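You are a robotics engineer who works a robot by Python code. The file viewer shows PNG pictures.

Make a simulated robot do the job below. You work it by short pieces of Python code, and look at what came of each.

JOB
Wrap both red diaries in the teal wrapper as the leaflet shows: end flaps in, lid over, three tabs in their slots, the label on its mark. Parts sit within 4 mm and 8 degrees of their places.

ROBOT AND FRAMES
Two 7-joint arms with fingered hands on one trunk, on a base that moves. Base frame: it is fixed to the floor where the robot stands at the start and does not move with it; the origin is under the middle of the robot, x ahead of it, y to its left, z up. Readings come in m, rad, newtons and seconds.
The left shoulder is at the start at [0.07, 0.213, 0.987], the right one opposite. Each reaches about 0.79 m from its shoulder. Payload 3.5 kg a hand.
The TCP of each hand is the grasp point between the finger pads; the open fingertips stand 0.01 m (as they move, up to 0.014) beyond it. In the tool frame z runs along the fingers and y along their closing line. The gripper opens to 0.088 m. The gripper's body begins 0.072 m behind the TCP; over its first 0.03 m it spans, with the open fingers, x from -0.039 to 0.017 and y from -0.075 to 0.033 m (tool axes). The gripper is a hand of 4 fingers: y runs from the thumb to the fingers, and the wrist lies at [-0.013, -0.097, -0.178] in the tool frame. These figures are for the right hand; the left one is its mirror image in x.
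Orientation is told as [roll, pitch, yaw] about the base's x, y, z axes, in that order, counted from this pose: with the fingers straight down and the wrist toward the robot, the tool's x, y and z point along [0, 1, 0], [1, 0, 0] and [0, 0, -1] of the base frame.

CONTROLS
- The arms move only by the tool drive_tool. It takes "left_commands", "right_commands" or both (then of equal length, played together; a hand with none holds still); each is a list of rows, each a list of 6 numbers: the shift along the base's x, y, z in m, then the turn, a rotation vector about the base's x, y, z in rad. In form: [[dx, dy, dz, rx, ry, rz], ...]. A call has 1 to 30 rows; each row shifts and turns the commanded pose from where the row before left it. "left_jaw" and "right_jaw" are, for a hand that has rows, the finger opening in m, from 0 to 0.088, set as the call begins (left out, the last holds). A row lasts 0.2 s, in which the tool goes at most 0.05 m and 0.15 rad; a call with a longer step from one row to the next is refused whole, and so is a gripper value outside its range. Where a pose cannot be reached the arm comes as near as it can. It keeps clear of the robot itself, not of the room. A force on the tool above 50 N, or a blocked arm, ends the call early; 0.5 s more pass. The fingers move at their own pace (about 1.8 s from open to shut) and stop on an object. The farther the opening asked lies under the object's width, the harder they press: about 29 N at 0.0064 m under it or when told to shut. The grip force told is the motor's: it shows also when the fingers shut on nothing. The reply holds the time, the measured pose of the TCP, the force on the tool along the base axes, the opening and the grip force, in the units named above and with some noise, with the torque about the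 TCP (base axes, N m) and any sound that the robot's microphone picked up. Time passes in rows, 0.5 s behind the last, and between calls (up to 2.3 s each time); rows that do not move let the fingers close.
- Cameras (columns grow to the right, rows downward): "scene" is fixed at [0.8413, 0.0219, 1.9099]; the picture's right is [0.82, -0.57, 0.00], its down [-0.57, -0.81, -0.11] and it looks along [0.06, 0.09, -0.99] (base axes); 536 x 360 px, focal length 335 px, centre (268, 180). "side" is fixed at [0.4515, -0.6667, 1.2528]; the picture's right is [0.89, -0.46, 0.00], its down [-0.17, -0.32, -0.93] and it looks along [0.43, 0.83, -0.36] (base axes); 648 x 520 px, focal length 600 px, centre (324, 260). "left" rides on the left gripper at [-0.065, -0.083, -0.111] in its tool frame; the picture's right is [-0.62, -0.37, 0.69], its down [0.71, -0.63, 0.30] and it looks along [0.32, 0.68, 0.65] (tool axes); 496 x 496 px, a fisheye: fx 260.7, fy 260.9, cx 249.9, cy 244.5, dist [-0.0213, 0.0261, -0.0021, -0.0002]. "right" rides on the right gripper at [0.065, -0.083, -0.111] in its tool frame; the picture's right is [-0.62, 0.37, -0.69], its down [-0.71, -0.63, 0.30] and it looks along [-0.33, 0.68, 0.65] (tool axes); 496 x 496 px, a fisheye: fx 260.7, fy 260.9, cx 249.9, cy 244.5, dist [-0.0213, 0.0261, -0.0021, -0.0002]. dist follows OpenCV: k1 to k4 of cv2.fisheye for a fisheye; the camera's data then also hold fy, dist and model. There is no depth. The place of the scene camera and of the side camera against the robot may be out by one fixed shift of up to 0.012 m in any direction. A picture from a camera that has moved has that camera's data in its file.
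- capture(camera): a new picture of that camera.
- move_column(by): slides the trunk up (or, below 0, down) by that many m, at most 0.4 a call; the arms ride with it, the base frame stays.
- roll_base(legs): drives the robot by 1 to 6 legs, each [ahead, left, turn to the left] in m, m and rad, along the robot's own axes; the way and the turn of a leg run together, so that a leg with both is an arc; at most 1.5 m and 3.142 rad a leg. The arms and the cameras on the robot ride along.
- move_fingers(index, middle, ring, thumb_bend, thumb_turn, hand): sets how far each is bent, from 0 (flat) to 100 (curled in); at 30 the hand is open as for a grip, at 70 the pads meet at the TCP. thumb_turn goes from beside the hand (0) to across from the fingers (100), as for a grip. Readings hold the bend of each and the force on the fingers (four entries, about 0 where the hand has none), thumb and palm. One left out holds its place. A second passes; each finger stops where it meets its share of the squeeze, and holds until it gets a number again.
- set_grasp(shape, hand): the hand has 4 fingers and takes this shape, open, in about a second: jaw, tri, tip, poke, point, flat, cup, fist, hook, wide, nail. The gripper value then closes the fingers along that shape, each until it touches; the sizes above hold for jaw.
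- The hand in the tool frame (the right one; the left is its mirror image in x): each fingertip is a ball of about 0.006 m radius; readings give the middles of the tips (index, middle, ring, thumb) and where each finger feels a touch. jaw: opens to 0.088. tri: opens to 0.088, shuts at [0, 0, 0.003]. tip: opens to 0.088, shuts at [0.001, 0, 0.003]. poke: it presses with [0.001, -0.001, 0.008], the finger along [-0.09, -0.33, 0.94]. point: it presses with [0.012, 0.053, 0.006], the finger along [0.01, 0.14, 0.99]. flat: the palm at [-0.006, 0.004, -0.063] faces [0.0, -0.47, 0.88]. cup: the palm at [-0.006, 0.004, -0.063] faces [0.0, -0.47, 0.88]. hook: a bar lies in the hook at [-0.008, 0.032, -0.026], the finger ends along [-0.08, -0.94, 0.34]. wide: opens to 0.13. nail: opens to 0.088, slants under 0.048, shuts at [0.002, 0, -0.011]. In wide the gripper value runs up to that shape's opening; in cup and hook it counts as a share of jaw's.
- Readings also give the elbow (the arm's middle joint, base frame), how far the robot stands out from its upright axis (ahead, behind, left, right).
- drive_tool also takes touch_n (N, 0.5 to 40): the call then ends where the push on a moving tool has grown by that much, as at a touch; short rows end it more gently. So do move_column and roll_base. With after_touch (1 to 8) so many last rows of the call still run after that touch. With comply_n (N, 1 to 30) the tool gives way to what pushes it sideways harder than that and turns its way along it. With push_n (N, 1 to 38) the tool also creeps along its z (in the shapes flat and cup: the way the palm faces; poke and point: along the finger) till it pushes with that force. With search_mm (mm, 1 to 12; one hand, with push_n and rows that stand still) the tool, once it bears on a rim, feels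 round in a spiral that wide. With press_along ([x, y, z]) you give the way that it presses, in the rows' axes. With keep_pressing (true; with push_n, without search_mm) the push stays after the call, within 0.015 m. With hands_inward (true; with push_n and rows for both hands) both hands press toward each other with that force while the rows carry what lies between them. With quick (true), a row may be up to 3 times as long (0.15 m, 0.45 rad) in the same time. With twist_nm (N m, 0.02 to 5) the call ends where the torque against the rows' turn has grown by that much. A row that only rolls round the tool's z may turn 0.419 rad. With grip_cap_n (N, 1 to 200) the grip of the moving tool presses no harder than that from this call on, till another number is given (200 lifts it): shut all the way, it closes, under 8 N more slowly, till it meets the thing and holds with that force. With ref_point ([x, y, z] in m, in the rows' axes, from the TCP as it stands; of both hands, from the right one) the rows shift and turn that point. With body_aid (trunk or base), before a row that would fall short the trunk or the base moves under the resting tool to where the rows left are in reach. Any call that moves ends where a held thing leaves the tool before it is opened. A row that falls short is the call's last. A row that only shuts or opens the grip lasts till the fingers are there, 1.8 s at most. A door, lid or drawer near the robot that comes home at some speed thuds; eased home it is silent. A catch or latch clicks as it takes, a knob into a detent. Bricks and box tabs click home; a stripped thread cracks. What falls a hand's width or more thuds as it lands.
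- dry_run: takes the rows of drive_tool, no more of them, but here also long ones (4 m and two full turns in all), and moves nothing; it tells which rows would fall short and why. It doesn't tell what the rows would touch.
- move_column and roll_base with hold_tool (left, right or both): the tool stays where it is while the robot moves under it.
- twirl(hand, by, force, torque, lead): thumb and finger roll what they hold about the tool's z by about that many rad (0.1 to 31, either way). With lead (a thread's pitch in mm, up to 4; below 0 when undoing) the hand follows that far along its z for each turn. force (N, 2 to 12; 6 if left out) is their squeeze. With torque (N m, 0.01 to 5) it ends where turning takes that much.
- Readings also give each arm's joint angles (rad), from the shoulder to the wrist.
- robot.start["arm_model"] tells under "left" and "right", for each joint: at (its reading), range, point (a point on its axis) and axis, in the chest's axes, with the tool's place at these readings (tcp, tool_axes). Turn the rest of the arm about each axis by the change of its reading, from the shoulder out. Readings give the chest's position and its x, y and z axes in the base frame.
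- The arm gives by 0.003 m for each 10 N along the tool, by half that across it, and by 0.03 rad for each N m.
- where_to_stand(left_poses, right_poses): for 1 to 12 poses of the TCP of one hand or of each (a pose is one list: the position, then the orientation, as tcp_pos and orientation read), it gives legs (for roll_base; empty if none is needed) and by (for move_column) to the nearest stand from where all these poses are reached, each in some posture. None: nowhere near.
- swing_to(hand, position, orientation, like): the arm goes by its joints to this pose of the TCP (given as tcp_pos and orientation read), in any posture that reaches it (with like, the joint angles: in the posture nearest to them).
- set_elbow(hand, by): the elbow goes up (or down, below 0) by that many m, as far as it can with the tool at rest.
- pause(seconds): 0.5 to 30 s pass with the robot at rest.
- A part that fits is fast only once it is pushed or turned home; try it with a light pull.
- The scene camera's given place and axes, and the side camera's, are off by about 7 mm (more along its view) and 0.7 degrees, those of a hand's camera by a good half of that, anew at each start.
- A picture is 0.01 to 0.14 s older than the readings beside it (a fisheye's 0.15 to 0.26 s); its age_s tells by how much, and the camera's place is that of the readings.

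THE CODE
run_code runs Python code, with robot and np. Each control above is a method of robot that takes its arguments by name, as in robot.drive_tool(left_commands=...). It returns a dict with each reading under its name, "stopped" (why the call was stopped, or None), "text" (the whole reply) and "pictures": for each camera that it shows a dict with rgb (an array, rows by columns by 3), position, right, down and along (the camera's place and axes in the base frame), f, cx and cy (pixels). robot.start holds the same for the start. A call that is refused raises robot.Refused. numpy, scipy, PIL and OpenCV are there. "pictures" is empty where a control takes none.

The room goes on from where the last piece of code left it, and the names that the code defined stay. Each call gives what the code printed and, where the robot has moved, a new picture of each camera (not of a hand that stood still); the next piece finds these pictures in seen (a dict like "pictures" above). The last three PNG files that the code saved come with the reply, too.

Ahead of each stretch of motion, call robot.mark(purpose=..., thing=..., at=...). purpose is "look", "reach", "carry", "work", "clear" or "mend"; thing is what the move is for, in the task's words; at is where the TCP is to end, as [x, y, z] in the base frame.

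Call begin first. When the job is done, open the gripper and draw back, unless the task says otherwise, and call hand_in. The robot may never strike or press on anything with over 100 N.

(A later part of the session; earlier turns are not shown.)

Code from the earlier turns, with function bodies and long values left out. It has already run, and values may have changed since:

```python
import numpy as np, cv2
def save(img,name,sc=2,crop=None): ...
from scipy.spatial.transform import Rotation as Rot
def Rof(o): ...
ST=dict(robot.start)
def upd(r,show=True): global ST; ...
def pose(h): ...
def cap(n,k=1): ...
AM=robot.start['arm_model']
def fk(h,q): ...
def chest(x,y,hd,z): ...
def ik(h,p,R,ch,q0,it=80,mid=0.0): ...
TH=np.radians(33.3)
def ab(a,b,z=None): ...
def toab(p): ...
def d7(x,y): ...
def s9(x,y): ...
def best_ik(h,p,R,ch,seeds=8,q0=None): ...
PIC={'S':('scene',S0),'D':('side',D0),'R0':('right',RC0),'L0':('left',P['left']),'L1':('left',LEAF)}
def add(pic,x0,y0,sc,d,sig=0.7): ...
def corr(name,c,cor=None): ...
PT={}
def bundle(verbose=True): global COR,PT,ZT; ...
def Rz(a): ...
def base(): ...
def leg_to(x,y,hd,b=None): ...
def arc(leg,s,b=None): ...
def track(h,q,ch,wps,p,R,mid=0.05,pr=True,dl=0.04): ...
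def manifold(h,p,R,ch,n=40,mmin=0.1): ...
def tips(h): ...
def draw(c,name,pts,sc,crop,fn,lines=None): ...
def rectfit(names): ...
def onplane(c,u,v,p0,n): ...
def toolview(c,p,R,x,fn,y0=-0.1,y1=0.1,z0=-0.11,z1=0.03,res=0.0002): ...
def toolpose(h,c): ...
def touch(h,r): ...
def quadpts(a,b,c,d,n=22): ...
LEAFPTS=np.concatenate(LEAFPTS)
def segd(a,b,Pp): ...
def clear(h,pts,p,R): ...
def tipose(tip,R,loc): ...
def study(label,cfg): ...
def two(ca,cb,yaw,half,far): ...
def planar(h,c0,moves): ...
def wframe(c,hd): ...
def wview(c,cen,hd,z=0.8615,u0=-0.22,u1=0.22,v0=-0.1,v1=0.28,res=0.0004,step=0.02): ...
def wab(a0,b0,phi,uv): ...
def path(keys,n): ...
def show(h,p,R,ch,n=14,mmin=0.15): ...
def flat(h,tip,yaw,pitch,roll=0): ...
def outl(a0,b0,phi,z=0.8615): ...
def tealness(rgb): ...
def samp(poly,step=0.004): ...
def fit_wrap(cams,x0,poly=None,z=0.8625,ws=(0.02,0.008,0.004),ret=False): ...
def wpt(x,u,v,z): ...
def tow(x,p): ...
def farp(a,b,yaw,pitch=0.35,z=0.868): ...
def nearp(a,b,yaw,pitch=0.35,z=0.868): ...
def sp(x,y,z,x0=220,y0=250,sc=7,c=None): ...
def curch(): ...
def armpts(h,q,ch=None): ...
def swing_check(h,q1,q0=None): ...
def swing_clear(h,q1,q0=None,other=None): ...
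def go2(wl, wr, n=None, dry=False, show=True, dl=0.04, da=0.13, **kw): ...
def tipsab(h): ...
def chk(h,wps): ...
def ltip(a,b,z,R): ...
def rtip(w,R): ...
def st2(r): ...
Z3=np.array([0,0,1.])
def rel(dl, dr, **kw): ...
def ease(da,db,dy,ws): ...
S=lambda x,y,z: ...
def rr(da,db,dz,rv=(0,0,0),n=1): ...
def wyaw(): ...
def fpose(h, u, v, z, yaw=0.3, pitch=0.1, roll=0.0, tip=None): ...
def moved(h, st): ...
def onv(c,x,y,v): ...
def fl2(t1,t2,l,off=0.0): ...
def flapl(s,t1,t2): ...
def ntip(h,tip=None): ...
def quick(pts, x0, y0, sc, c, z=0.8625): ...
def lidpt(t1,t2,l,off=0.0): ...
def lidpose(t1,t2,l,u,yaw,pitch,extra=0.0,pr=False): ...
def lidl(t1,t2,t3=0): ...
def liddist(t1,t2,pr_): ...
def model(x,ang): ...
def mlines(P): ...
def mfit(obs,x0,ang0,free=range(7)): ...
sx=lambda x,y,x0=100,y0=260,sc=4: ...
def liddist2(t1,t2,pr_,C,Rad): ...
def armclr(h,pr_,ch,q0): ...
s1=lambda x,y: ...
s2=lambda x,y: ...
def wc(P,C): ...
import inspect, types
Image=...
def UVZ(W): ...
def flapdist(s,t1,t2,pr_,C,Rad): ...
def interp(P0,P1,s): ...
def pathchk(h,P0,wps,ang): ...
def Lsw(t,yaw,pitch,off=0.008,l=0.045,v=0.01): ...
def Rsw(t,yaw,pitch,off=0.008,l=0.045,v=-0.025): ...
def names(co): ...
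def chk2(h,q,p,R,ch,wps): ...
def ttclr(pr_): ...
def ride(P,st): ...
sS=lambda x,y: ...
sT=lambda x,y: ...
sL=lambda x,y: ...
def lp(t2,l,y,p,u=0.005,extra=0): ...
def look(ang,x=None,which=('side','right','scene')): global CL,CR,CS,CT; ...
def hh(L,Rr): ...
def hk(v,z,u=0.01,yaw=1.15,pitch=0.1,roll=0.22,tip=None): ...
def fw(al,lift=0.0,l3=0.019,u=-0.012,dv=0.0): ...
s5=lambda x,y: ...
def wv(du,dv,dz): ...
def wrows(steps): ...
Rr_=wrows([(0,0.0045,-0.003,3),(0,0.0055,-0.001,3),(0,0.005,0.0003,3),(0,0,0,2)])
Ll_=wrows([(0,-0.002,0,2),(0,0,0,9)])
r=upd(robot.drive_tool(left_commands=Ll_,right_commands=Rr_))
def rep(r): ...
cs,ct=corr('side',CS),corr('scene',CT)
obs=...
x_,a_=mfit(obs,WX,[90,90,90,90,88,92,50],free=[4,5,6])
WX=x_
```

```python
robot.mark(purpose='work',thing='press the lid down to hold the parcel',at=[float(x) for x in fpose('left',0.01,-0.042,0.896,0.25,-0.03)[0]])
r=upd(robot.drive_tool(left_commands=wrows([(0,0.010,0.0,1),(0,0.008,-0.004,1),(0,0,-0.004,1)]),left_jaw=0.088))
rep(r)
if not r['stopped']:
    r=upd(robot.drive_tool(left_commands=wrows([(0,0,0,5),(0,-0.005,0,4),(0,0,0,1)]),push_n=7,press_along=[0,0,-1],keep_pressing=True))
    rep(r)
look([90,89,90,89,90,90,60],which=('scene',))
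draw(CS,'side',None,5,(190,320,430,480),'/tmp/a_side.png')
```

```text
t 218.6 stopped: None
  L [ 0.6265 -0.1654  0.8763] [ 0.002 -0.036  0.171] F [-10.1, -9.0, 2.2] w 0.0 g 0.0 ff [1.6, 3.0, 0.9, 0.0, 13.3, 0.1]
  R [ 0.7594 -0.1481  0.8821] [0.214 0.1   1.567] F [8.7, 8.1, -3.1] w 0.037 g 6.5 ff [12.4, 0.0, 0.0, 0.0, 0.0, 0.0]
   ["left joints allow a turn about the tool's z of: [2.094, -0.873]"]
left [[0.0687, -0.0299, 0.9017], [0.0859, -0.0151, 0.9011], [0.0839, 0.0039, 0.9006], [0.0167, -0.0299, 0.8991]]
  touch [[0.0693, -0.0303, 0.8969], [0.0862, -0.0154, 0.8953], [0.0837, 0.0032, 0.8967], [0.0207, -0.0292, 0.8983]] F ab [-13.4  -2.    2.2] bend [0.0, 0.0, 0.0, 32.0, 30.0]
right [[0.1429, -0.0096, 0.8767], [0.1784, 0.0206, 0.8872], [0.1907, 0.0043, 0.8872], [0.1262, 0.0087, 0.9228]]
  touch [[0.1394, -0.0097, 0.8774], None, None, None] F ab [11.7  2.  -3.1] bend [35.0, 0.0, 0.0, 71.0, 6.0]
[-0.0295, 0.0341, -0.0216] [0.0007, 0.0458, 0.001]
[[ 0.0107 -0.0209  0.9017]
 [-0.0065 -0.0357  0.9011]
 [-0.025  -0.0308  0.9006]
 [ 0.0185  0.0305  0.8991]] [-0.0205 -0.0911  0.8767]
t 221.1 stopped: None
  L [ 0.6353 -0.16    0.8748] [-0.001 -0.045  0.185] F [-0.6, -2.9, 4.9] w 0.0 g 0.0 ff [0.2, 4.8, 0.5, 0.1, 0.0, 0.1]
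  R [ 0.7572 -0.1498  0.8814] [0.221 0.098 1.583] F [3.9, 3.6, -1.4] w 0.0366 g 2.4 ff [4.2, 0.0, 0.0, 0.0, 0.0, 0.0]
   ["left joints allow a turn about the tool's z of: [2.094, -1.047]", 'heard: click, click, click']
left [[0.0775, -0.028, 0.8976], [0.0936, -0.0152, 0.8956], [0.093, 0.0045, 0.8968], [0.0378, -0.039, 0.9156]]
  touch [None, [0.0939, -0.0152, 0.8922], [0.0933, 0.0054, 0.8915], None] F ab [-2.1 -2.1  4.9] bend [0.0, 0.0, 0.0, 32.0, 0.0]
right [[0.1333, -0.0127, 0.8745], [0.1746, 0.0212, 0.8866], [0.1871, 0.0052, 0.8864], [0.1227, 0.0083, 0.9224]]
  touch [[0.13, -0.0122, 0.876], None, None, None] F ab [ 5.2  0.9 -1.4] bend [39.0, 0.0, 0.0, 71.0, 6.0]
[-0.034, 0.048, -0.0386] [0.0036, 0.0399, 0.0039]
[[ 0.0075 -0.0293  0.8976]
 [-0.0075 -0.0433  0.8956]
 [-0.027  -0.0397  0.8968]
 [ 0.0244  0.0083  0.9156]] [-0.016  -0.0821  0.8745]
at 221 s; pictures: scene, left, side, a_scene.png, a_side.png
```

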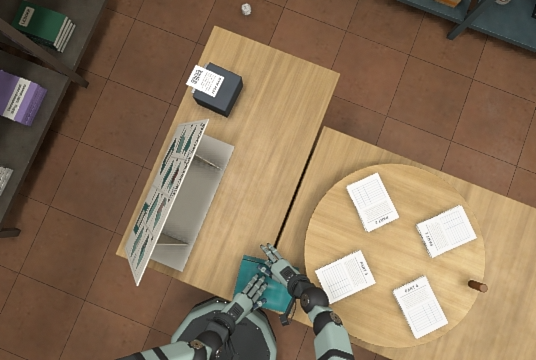

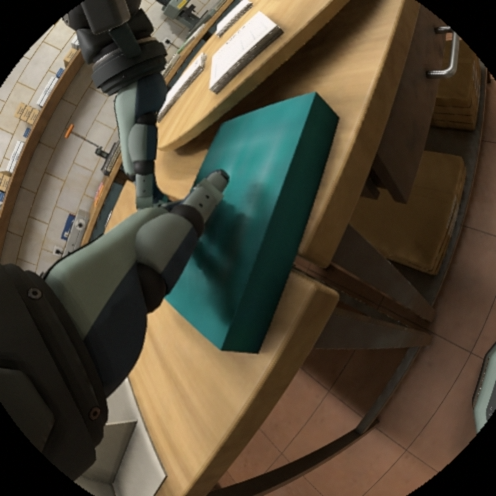

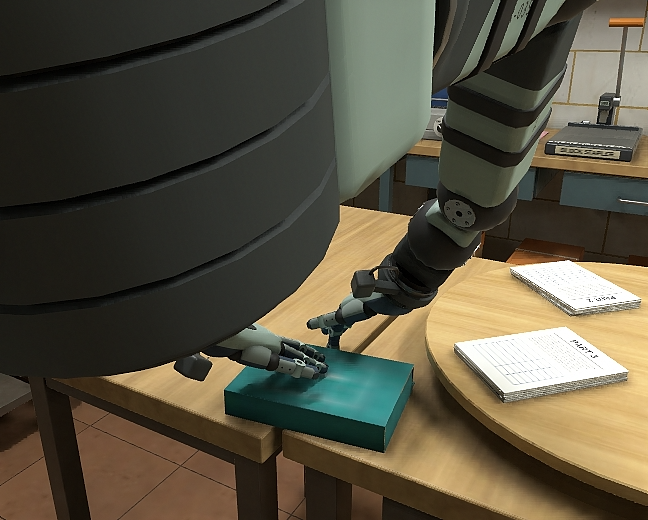

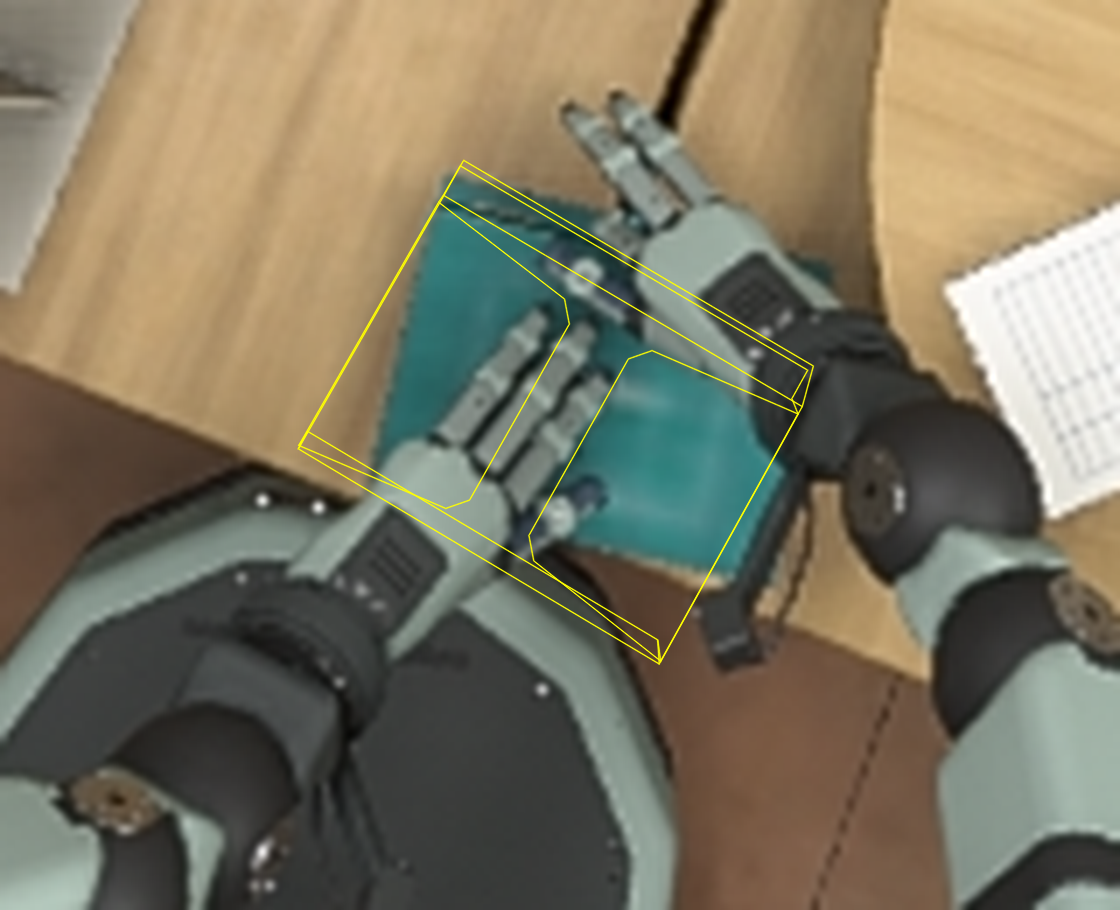

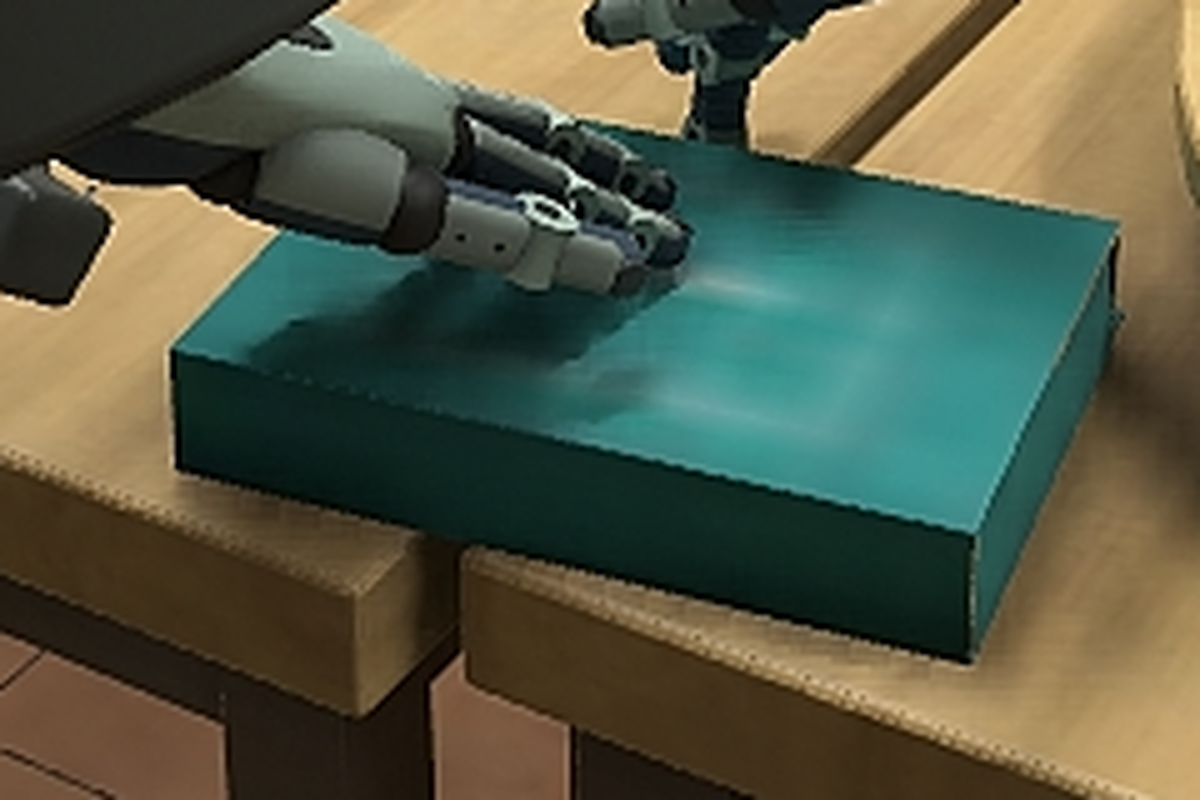

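```python
cs,ct=corr('side',CS),corr('scene',CT)
obs=[(cs,'LH2',s5(171,349)),(cs,'Lh1n',s5(176,469)),(cs,'RH2',s5(974,536)),(cs,'Rh1n',s5(971,663)),(cs,'RH3',s5(1119,222)),(cs,'Rcor',s5(1124,316)),(ct,'Lcor',sT(443,174)),(ct,'RH2',sT(742,578)),(ct,'Rcor',sT(837,268))]
x_,a_=mfit(obs,[0.07,-0.02,np.radians(82)],[90,90,90,90,90,90,90],free=[4,5]);print(a_)
WX=x_
print(UVZ(tips('left')).round(4),UVZ(tips('right')).round(4))
print({k:np.r_[toab(v),v[2]].round(3) for k,v in PT.items() if 'lab' in k or 'box' in k or 'd' in k[:1]})
ims=[PIC[k]['rgb'] if isinstance(PIC[k],dict) else PIC[k][1]['rgb'] for k in ['L0','L1','L2','R0','R1','R2']]
Image.fromarray(np.concatenate([np.concatenate(ims[:3],1),np.concatenate(ims[3:],1)],0)).save('/tmp/old.png')
CT=cap('scene',6);save(CT['rgb'],'/tmp/lab.png',12,(175,50,255,130))
import os;print(sorted(os.listdir('/tmp'))[:200], [f for f in os.listdir('.') if f.endswith('png')][:200])
```

```text
pose [ 0.0694 -0.0336] 81.7 ang [90. 90. 90. 90. 89. 91. 90.] res 4.8
[90.     90.     90.     90.     88.9964 90.9489 90.    ]
[[-0.0043 -0.0088  0.8976]
 [-0.0147 -0.0265  0.8956]
 [-0.0343 -0.0288  0.8968]
 [ 0.0008  0.0321  0.9156]] [[-0.0115 -0.0662  0.8745]
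 [-0.0391 -0.1119  0.8866]
 [-0.0214 -0.122   0.8864]
 [-0.0338 -0.0588  0.9224]]
{'box_FR': array([0.627, 0.265, 0.933]), 'box_NR': array([0.512, 0.273, 0.932]), 'lab_i1': array([0.606, 0.312, 0.935]), 'lab_i2': array([0.539, 0.315, 0.936]), 'lab_o1': array([0.613, 0.406, 0.934]), 'lab_o2': array([0.544, 0.413, 0.933])}
['a_left.png', 'a_right.png', 'a_scene.png', 'a_side.png', 'c.png', 'h.png', 'l.png', 'lab.png', 'now_scene.png', 'now_side.png', 'old.png', 'r.png', 's.png', 's2.png'] ['o3.png', 'leaf.png', 'a.png', 'c.png', 'scene.png', 'o1.png', 'left.png', 'o2.png', 'side.png', 'b.png', 'right.png']
at 221 s; pictures: old.png, lab.png
```

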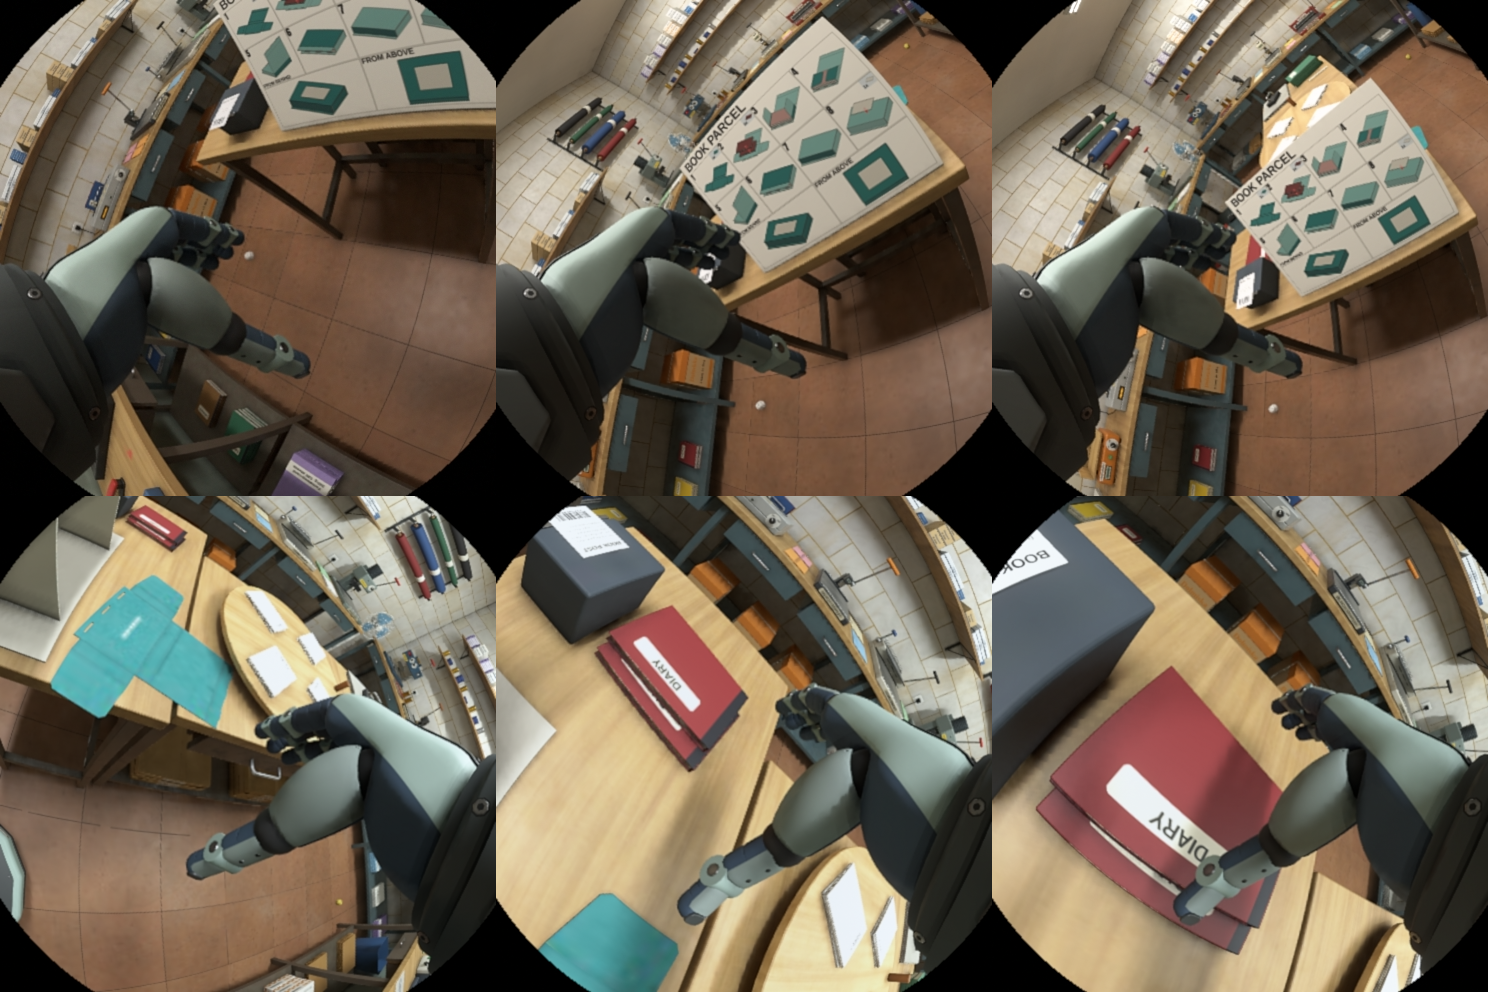

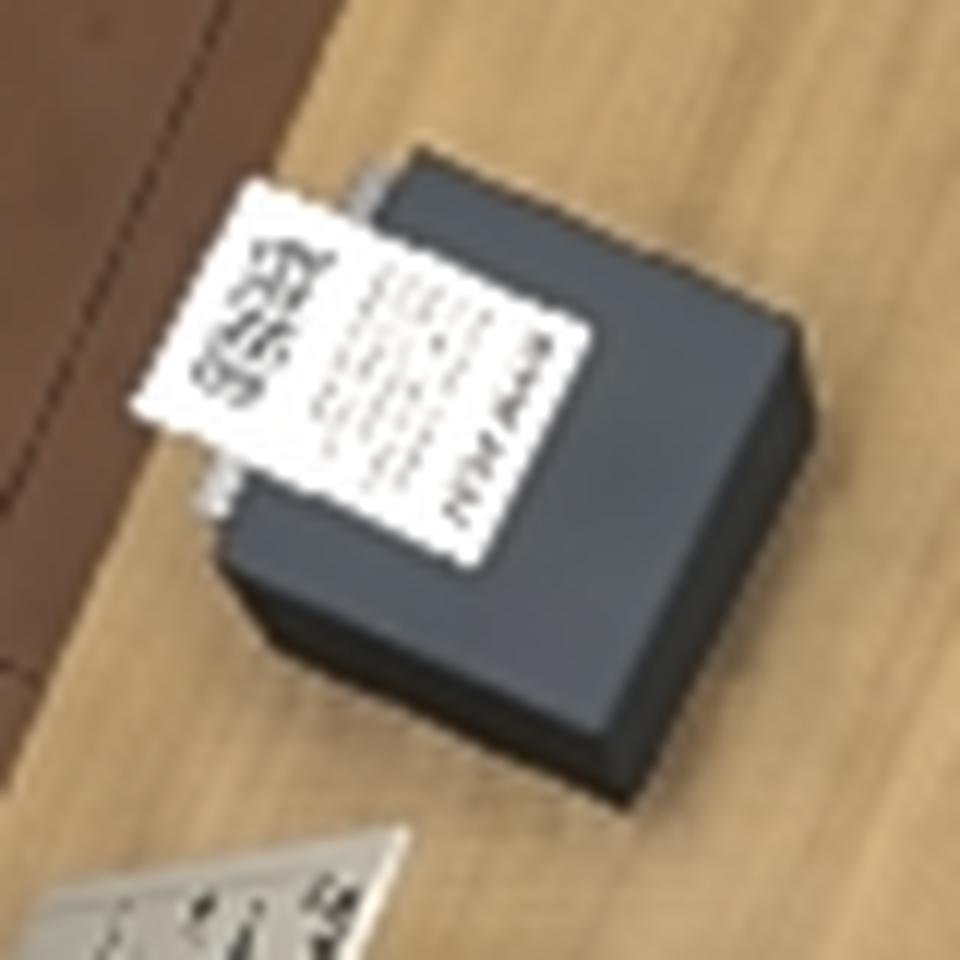

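```python
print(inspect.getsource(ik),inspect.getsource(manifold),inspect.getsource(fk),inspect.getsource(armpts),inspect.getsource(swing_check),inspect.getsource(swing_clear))
print(np.array(AM['left']['range']).round(2),np.array(AM['right']['range']).round(2))
print(robot.start['left_joint angles'],robot.start['left_tcp_pos'],robot.start['left_orientation'],robot.start['chest position'])
```

```text
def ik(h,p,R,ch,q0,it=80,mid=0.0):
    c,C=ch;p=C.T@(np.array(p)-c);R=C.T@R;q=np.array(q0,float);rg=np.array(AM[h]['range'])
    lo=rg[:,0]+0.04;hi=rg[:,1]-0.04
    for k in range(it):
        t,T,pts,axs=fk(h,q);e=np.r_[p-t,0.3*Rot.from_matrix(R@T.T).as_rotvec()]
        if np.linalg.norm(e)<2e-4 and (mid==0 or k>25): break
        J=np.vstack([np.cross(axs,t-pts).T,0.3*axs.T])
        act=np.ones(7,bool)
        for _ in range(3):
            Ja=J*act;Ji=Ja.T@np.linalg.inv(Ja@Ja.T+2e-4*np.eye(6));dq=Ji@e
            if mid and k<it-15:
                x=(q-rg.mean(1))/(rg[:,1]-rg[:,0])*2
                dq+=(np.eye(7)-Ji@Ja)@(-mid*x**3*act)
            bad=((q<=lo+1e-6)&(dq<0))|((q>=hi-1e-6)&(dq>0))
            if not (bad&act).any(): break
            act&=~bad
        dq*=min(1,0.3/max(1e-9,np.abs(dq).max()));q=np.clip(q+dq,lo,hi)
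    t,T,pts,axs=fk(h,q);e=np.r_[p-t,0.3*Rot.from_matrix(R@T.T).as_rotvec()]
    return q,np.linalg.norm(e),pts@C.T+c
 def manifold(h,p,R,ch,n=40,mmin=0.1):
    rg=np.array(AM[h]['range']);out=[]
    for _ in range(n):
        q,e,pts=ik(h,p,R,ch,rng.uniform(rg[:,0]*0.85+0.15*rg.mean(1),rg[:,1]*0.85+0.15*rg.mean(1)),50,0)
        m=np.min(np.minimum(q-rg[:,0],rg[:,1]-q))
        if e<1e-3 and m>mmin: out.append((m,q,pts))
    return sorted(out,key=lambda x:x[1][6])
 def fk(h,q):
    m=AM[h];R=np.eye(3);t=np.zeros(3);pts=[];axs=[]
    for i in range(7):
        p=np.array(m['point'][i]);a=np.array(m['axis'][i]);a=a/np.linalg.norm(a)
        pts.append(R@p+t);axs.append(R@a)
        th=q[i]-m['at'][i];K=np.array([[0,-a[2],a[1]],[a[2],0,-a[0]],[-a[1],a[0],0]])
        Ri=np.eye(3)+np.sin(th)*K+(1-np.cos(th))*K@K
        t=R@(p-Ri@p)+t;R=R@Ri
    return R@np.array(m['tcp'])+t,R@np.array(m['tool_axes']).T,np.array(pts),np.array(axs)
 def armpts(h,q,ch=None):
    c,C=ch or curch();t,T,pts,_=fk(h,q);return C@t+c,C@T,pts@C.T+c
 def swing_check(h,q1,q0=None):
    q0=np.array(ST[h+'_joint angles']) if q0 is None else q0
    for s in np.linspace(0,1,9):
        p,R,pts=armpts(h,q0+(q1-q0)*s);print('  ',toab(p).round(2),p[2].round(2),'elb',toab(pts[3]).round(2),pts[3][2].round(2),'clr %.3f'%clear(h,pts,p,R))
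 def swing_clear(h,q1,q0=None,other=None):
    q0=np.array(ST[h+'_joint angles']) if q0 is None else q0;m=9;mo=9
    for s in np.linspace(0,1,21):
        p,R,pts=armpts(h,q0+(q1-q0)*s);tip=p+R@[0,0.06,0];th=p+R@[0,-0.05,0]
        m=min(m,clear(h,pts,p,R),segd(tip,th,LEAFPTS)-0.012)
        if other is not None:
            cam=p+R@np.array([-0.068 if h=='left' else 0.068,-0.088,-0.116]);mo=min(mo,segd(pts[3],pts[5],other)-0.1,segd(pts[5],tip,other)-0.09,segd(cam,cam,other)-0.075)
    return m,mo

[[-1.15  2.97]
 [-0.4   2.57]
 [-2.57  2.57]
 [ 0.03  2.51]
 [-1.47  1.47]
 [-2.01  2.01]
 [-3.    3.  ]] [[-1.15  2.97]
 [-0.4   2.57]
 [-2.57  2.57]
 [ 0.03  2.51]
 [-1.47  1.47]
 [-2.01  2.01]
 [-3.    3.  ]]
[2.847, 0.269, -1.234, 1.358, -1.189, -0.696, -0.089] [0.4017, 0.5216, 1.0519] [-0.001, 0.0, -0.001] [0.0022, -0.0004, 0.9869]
at 221 s; pictures: none, as the robot has not moved
```

```python
def pinchR(hd):
    d=np.array([np.cos(hd),np.sin(hd),0]);y=Z3;return np.stack([np.cross(y,d),y,d],1)
labc=np.mean([PT[k] for k in('lab_i1','lab_i2','lab_o1','lab_o2')],0)
Ld=(PT['lab_i1']+PT['lab_i2']-PT['lab_o1']-PT['lab_o2']);Ld[2]=0;Ld/=np.linalg.norm(Ld);hdL=np.arctan2(Ld[1],Ld[0]);print('label heading',np.degrees(hdL-TH),toab(labc))
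def labframe(c,hd,tilt=0):
    # x along the label toward its inner (text) end, y to the left of that, z up; tilt lifts the pinched end
    return np.array(c,float),Rz(hd)@Rot.from_euler('y',tilt).as_matrix()
def graspin(al,px=-0.036,py=-0.018): return np.array([px,py,0]),pinchR(al)
def comp(F,G): return F[0]+F[1]@G[0],F[1]@G[1]
def lidlab(tilt,u=0,v=0,z=0.8935):
    hd=wyaw()-np.pi/2;R=labframe([0,0,0],hd,tilt)[1];e=wpt(WX,u+0.048,v,z)
    return e-R@[0.048,0,0],R
HS=np.array([[0,-0.007,0.003],[0,-0.011,-0.017],[0,-0.018,-0.042],[-0.005,-0.027,-0.07],[0.008,-0.058,-0.125],[-0.068,-0.088,-0.116],[0.013,-0.097,-0.178]]);HR=np.array([0.007,0.009,0.011,0.017,0.037,0.027,0.045])
def tabclr(W,Rad):
    A=np.array([toab(w) for w in W]);dz=np.maximum(0,W[:,2]-0.861)+np.maximum(0,0.78-W[:,2])
    d=np.sqrt(np.maximum(0,-0.0165-A[:,0])**2+np.maximum(0,A[:,0]-0.78)**2+np.maximum(0,A[:,1]-0.437)**2+dz**2)-Rad;return d
def parclr(W,Rad):
    U=UVZ(W);return np.sqrt(np.maximum(0,np.abs(U[:,0])-0.089)**2+np.maximum(0,np.abs(U[:,1])-0.062)**2+np.maximum(0,U[:,2]-0.8935)**2)-Rad
for al in (20,30,40):
    G=graspin(np.radians(al));P=comp(labframe(labc,hdL),G);W=P[0]+HS@P[1].T
    print(al,'dispenser',tabclr(W,HR).round(3))
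    for t in (17,21,25):
        P=comp(lidlab(np.radians(t)),G);W=P[0]+HS@P[1].T;print('    lid',t,tabclr(W,HR).round(3),parclr(W,HR).round(3)[:4])
G=graspin(np.radians(30));PD=comp(labframe(labc,hdL),G);PL=comp(lidlab(np.radians(21)),G)
def stand(a,b,dy,z): xy=ab(a,b);return chest(xy[0],xy[1],TH+dy,z)
def shw(h,P,ch,n=25):
    o=manifold(h,*P,ch,n,0.12);last=None
    for m,q,pts in sorted(o,key=lambda x:x[1][2]):
        if last is not None and np.abs(q-last).max()<0.35: continue
        last=q;print('   m %.2f'%m,q.round(2),'elb',np.r_[toab(pts[3]),pts[3][2]].round(2),'d %.2f'%np.linalg.norm(pts[5]-pts[1]))
for z in (1.05,1.15,1.24):
    print('lid z',z);shw('left',PL,stand(-0.45,0.1,-0.2,z))
    print('disp z',z);shw('left',PD,stand(0.2,0.88,-0.9,z))
```

```text
label heading -93.51666769010669 [0.5753 0.3615]
20 dispenser [0.06  0.054 0.045 0.037 0.048 0.026 0.091]
    lid 17 [ 0.043  0.042  0.04   0.033 -0.     0.028 -0.026] [0.01  0.01  0.008 0.004]
    lid 21 [ 0.048  0.049  0.049  0.043  0.015  0.029 -0.009] [0.016 0.017 0.016 0.013]
    lid 25 [0.053 0.056 0.057 0.054 0.029 0.033 0.009] [0.021 0.023 0.025 0.022]
30 dispenser [0.06  0.054 0.045 0.035 0.042 0.008 0.082]
    lid 17 [ 0.043  0.042  0.039  0.031 -0.001  0.038 -0.004] [0.01  0.009 0.007 0.   ]
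    lid 21 [0.048 0.049 0.048 0.041 0.013 0.039 0.005] [0.016 0.016 0.015 0.009]
    lid 25 [0.054 0.055 0.056 0.051 0.027 0.041 0.017] [0.021 0.023 0.024 0.019]
40 dispenser [ 0.06   0.054  0.045  0.032  0.032 -0.013  0.067]
    lid 17 [0.043 0.041 0.038 0.029 0.004 0.045 0.019] [ 0.01   0.009  0.006 -0.003]
    lid 21 [0.048 0.048 0.046 0.038 0.015 0.045 0.023] [0.016 0.016 0.014 0.006]
    lid 25 [0.054 0.055 0.054 0.048 0.027 0.046 0.031] [0.021 0.022 0.022 0.016]
lid z 1.05
   m 0.23 [ 1.49  0.6   0.81  1.99 -1.24  0.3  -2.28] elb [-0.06  0.39  1.01] d 0.35
   m 0.46 [ 0.72  0.75  1.89  2.06 -0.5   0.11 -2.53] elb [-0.15  0.44  0.88] d 0.35
disp z 1.05
   m 0.30 [ 0.73  0.18  1.8   1.42 -1.16 -0.01 -2.69] elb [0.55 0.82 0.84] d 0.46
lid z 1.15
   m 0.17 [ 1.18  0.52  0.86  1.69 -1.3   0.12 -2.27] elb [-0.08  0.37  1.03] d 0.41
   m 0.33 [ 0.4   0.61  2.08  1.81 -0.4  -0.2  -2.67] elb [-0.2   0.42  0.92] d 0.41
disp z 1.15
   m 0.17 [ 0.63  0.01  1.76  0.93 -1.3  -0.23 -2.39] elb [0.5  0.8  0.92] d 0.51
   m 0.35 [ 0.46 -0.01  2.13  1.09 -0.97 -0.49 -2.65] elb [0.48 0.83 0.89] d 0.51
lid z 1.24
   m 0.15 [ 0.89  0.41  0.98  1.29 -1.32 -0.05 -2.15] elb [-0.12  0.35  1.05] d 0.47
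   m 0.48 [ 0.48  0.51  1.79  1.45 -0.7  -0.41 -2.52] elb [-0.19  0.39  1.  ] d 0.47
   m 0.22 [ 0.25  0.44  2.23  1.5  -0.27 -0.5  -2.78] elb [-0.24  0.38  0.98] d 0.47
disp z 1.24
at 221 s; pictures: none, as the robot has not moved
```

```python
print(toab(np.zeros(3)),LEAFPTS.shape,np.array([np.r_[toab(p),p[2]] for p in LEAFPTS]).min(0).round(3),np.array([np.r_[toab(p),p[2]] for p in LEAFPTS]).max(0).round(3))
G=graspin(np.radians(27),-0.037,-0.013);PD=comp(labframe(labc,hdL),G);PL=comp(lidlab(np.radians(25)),G)
for s_ in [(0.0,0.87,-0.9),(0.08,0.88,-0.9),(0.05,0.88,-1.05)]:
    print(s_);shw('left',PD,stand(*s_,1.10))
for s_ in [(-0.47,0.10,-0.2),(-0.50,0.15,-0.4),(-0.5,0.05,-0.1)]:
    print(s_);shw('left',PL,stand(*s_,1.10))
c0,C0=curch()
for h in('left','right'):
    p,R=pose(h);print(h,(C0.T@(p-c0)).round(3),np.round(ST[h+'_joint angles'],2),np.array(ST[h+'_orientation'])-[0,0,base()[2]])
```

```text
[-0.4349  0.4927] (1292, 3) [0.002 0.225 0.863] [0.433 0.415 1.126]
(0.0, 0.87, -0.9)
   m 0.20 [ 1.28 -0.2  -0.31  0.56  1.06  1.39  1.24] elb [0.34 0.7  0.99] d 0.55
   m 0.31 [ 1.53 -0.09 -0.24  0.94 -0.24  1.64  0.04] elb [0.37 0.71 1.06] d 0.55
   m 0.43 [ 1.4   0.03 -0.22  0.67 -0.96  1.49 -0.63] elb [0.4  0.73 1.02] d 0.55
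   m 0.25 [ 0.92  0.1   1.77  0.29 -1.2  -0.34 -1.66] elb [0.36 0.76 0.93] d 0.55
   m 0.49 [ 0.83  0.21  2.07  0.65 -0.97 -0.48 -2.02] elb [0.38 0.79 0.91] d 0.55
(0.08, 0.88, -0.9)
   m 0.21 [ 1.49 -0.2  -0.36  0.96 -1.1   1.77 -0.79] elb [0.43 0.7  1.05] d 0.52
   m 0.18 [ 1.62 -0.23 -0.18  1.18 -0.38  1.78 -0.19] elb [0.42 0.69 1.09] d 0.52
   m 0.20 [ 1.63 -0.2   0.02  1.19  0.25  1.78  0.27] elb [0.42 0.69 1.09] d 0.52
   m 0.16 [ 1.42 -0.24  0.15  0.83  1.3   1.72  1.18] elb [0.4  0.69 1.03] d 0.52
(0.05, 0.88, -1.05)
   m 0.15 [ 1.66 -0.04 -0.16  1.3  -0.09  1.85  0.09] elb [0.41 0.67 1.1 ] d 0.50
   m 0.13 [ 0.9   0.49  1.53  0.97 -1.34  0.06 -1.96] elb [0.47 0.8  0.93] d 0.50
   m 0.18 [ 0.54  0.4   2.39  1.2  -0.79 -0.41 -2.42] elb [0.43 0.83 0.87] d 0.50
(-0.47, 0.1, -0.2)
   m 0.17 [ 1.56  0.48  0.59  1.79 -1.3   0.3  -2.05] elb [-0.07  0.36  1.07] d 0.39
   m 0.65 [ 1.1   0.74  1.35  1.86 -0.75  0.06 -2.28] elb [-0.12  0.43  0.99] d 0.39
   m 0.58 [ 0.77  0.74  1.82  1.89 -0.45 -0.01 -2.42] elb [-0.16  0.44  0.94] d 0.39
(-0.5, 0.15, -0.4)
   m 0.19 [ 1.53  0.63  0.65  1.77 -1.28  0.34 -2.08] elb [-0.06  0.37  1.07] d 0.39
   m 0.57 [ 0.71  0.82  1.91  1.87 -0.52  0.05 -2.43] elb [-0.14  0.44  0.94] d 0.39
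   m 0.19 [ 0.42  0.68  2.37  1.88 -0.2   0.01 -2.59] elb [-0.18  0.43  0.89] d 0.39
(-0.5, 0.05, -0.1)
   m 0.20 [ 1.59  0.44  0.55  1.61 -1.27  0.19 -1.84] elb [-0.13  0.34  1.08] d 0.42
   m 0.51 [ 1.38  0.63  0.97  1.67 -0.95  0.01 -1.99] elb [-0.15  0.38  1.04] d 0.42
   m 0.78 [ 0.99  0.73  1.6   1.73 -0.52 -0.14 -2.22] elb [-0.19  0.41  0.97] d 0.42
   m 0.18 [ 0.52  0.57  2.38  1.75  0.09 -0.19 -2.55] elb [-0.25  0.38  0.89] d 0.42
left [ 0.45  -0.094 -0.36 ] [ 1.77 -0.1   0.79  1.71  0.44  0.52 -0.52] [-0.001 -0.045 -0.645]
right [ 0.54  -0.177 -0.353] [ 1.88  0.38  0.22  1.43 -0.26 -0.32 -0.88] [0.221 0.098 0.753]
at 221 s; pictures: none, as the robot has not moved
```

```python
def inch(p,Rl,ch=None):
    c,C=ch or curch();hd=np.arctan2(C[1,0],C[0,0]);return c+Rz(hd)@np.array(p,float),Rz(hd)@Rl
pR=pose('right');pL=pose('left')
RT=inch([0.36,-0.15,-0.30],Rof([0.1,-0.3,1.1]))
RW=[(pR[0]+wv(0,-0.014,0.004),pR[1]),(pR[0]+wv(0.02,-0.02,0.055),pR[1]),(pR[0]+wv(0.07,0.07,0.085),interp(pR,RT,0.5)[1]),RT]
LW=[None,(pL[0]+wv(0,0,0.03),pL[1]),(pL[0]+wv(-0.04,0.05,0.07),pL[1]),(pL[0]+wv(-0.08,0.07,0.10),pL[1])]
qR=chk2('right',np.array(ST['right_joint angles']),*pR,curch(),RW)
qL=chk2('left',np.array(ST['left_joint angles']),*pL,curch(),LW[1:])
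print([hh(a or pL,b) for a,b in zip(LW,RW)],[ttclr(w) for w in RW],[np.r_[toab(w[0]),w[0][2]].round(3) for w in RW])
LCAR=inch([0.45,0.17,-0.165],pinchR(-0.2))
shw('left',LCAR,curch())
qC,e,_=ik('left',*LCAR,curch(),[0.3,0.4,1.9,1.7,-0.6,-0.1,-2.4],100,0.05);print(qC.round(2),e)
swing_check('left',qC,qL)
go2(LW,RW,dry=True)
```

```text
err 0.0000 [ 1.85  0.37  0.24  1.34 -0.26 -0.38 -0.87] clr 0.247 wr-sh 0.496 elbow [-0.041 -0.23   1.287]
 err 0.0000 [ 2.    0.41  0.2   1.4  -0.25 -0.46 -0.86] clr 0.281 wr-sh 0.487 elbow [-0.051 -0.245  1.323]
 err 0.0001 [ 2.28  0.66 -0.06  1.83 -0.43 -0.37 -1.27] clr 0.347 wr-sh 0.402 elbow [-0.097 -0.33   1.364]
 err 0.0000 [ 2.14  0.73 -0.06  2.22 -0.6  -0.06 -1.75] clr 0.314 wr-sh 0.310 elbow [-0.089 -0.342  1.331]
 err 0.0000 [ 1.84 -0.08  0.84  1.76  0.49  0.49 -0.48] clr 0.128 wr-sh 0.415 elbow [-0.147  0.239  1.297]
 err 0.0000 [ 1.99  0.05  0.88  2.09  0.57  0.59 -0.36] clr 0.152 wr-sh 0.342 elbow [-0.165  0.273  1.341]
 err 0.0000 [ 2.1   0.19  0.87  2.27  0.57  0.59 -0.36] clr 0.154 wr-sh 0.298 elbow [-0.19   0.311  1.37 ]
[(np.float64(0.034), 7, 10), (np.float64(0.049), 4, 0), (np.float64(0.083), 4, 4), (np.float64(0.032), 0, 4)] [(np.float64(0.063), np.int64(14)), (np.float64(0.074), np.int64(9)), (np.float64(0.097), np.int64(7)), (np.float64(0.152), np.int64(14))] [array([ 0.13 , -0.046,  0.885]), array([ 0.138, -0.065,  0.936]), array([ 0.057, -0.128,  0.966]), array([-0.064, -0.067,  0.937])]
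   m 0.18 [ 0.23  0.84  1.89  2.06 -1.29 -0.31 -2.69] elb [-0.43  0.42  1.03] d 0.34
[ 0.19  0.83  1.94  2.06 -1.26 -0.32 -2.69] 5.35977519445496e-05
   [-0.07  0.08] 0.97 elb [-0.19  0.31] 1.37 clr 0.154
   [-0.12 -0.01] 0.97 elb [-0.18  0.34] 1.31 clr 0.160
   [-0.15 -0.08] 1.01 elb [-0.18  0.36] 1.24 clr 0.150
   [-0.14 -0.11] 1.06 elb [-0.2   0.38] 1.18 clr 0.148
   [-0.11 -0.09] 1.11 elb [-0.23  0.39] 1.12 clr 0.155
   [-0.06 -0.03] 1.13 elb [-0.27  0.4 ] 1.08 clr 0.160
   [-0.03  0.05] 1.13 elb [-0.32  0.41] 1.04 clr 0.120
   [-0.02  0.16] 1.1 elb [-0.38  0.41] 1.03 clr 0.071
   [-0.06  0.27] 1.07 elb [-0.44  0.42] 1.02 clr 0.097
10 every row is in reach
left fingertips at the last pose, as now bent (base frame): [[0.608, -0.139, 0.993], [0.613, -0.118, 0.991], [0.602, -0.102, 0.992], [0.581, -0.169, 1.012]]
right fingertips at the last pose, as now bent (base frame): [[0.597, -0.229, 0.946], [0.597, -0.185, 0.978], [0.617, -0.185, 0.977], [0.576, -0.244, 0.991]]
at 221 s; pictures: scene, side
```

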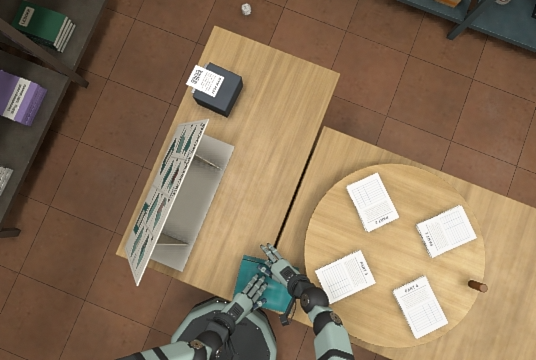

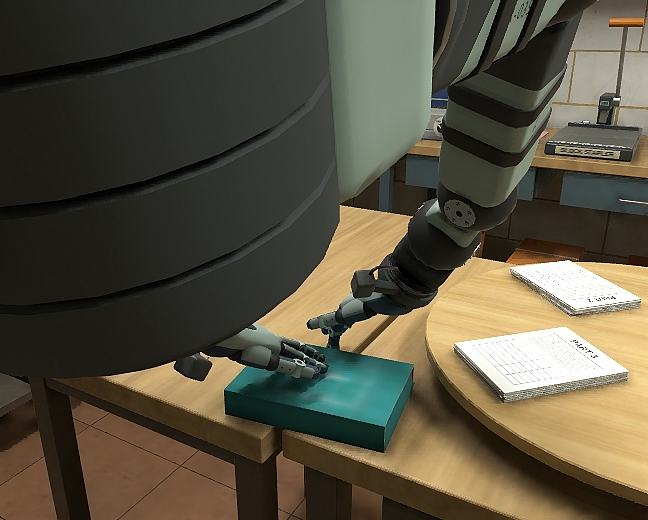

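```python
LW=[None,(pL[0]+wv(0,0,0.025),pL[1]),(pL[0]+wv(-0.075,0.065,0.085),Rot.from_rotvec(-0.2*np.cross(Z3,pL[1][:,1]*[1,1,0])).as_matrix()@pL[1])]
RW3=[RW[0],RW[1],(pR[0]+wv(0.10,0.06,0.085),interp(pR,RT,0.5)[1])]
robot.mark(purpose='clear',thing='closed parcel',at=[float(x) for x in LW[-1][0]])
r=go2(LW,RW3,n=[2,2,4])
CS,CL,CR,CT=cap('side',3),cap('left',2),cap('right',2),cap('scene',5)
draw(CS,'side',None,5,(200,320,440,480),'/tmp/a_side.png')
draw(CT,'scene',None,10,(215,235,325,335),'/tmp/a_scene.png')
save(CR['rgb'],'/tmp/a_right.png',2.2)
```

```text
t 224.0 stopped: None
  L [ 0.5356 -0.1467  0.9566] [ 0.    -0.226  0.191] F [-0.2, -0.4, 0.2] w 0.0 g 0.0 ff [0.0, 0.0, 0.0, 0.1, 0.0, 0.0]
  R [ 0.777  -0.2634  0.9668] [ 0.178 -0.106  1.749] F [-0.5, -0.2, 0.2] w 0.0378 g 0.1 ff [0.1, 0.0, 0.0, 0.0, 0.1, 0.0]
   ["left joints allow a turn about the tool's z of: [2.618, 0.0]", "right joints allow a turn about the tool's z of: [4.887, -2.618]"]
at 224 s; pictures: scene, right, left, side, a_side.png, a_scene.png, a_right.png
```

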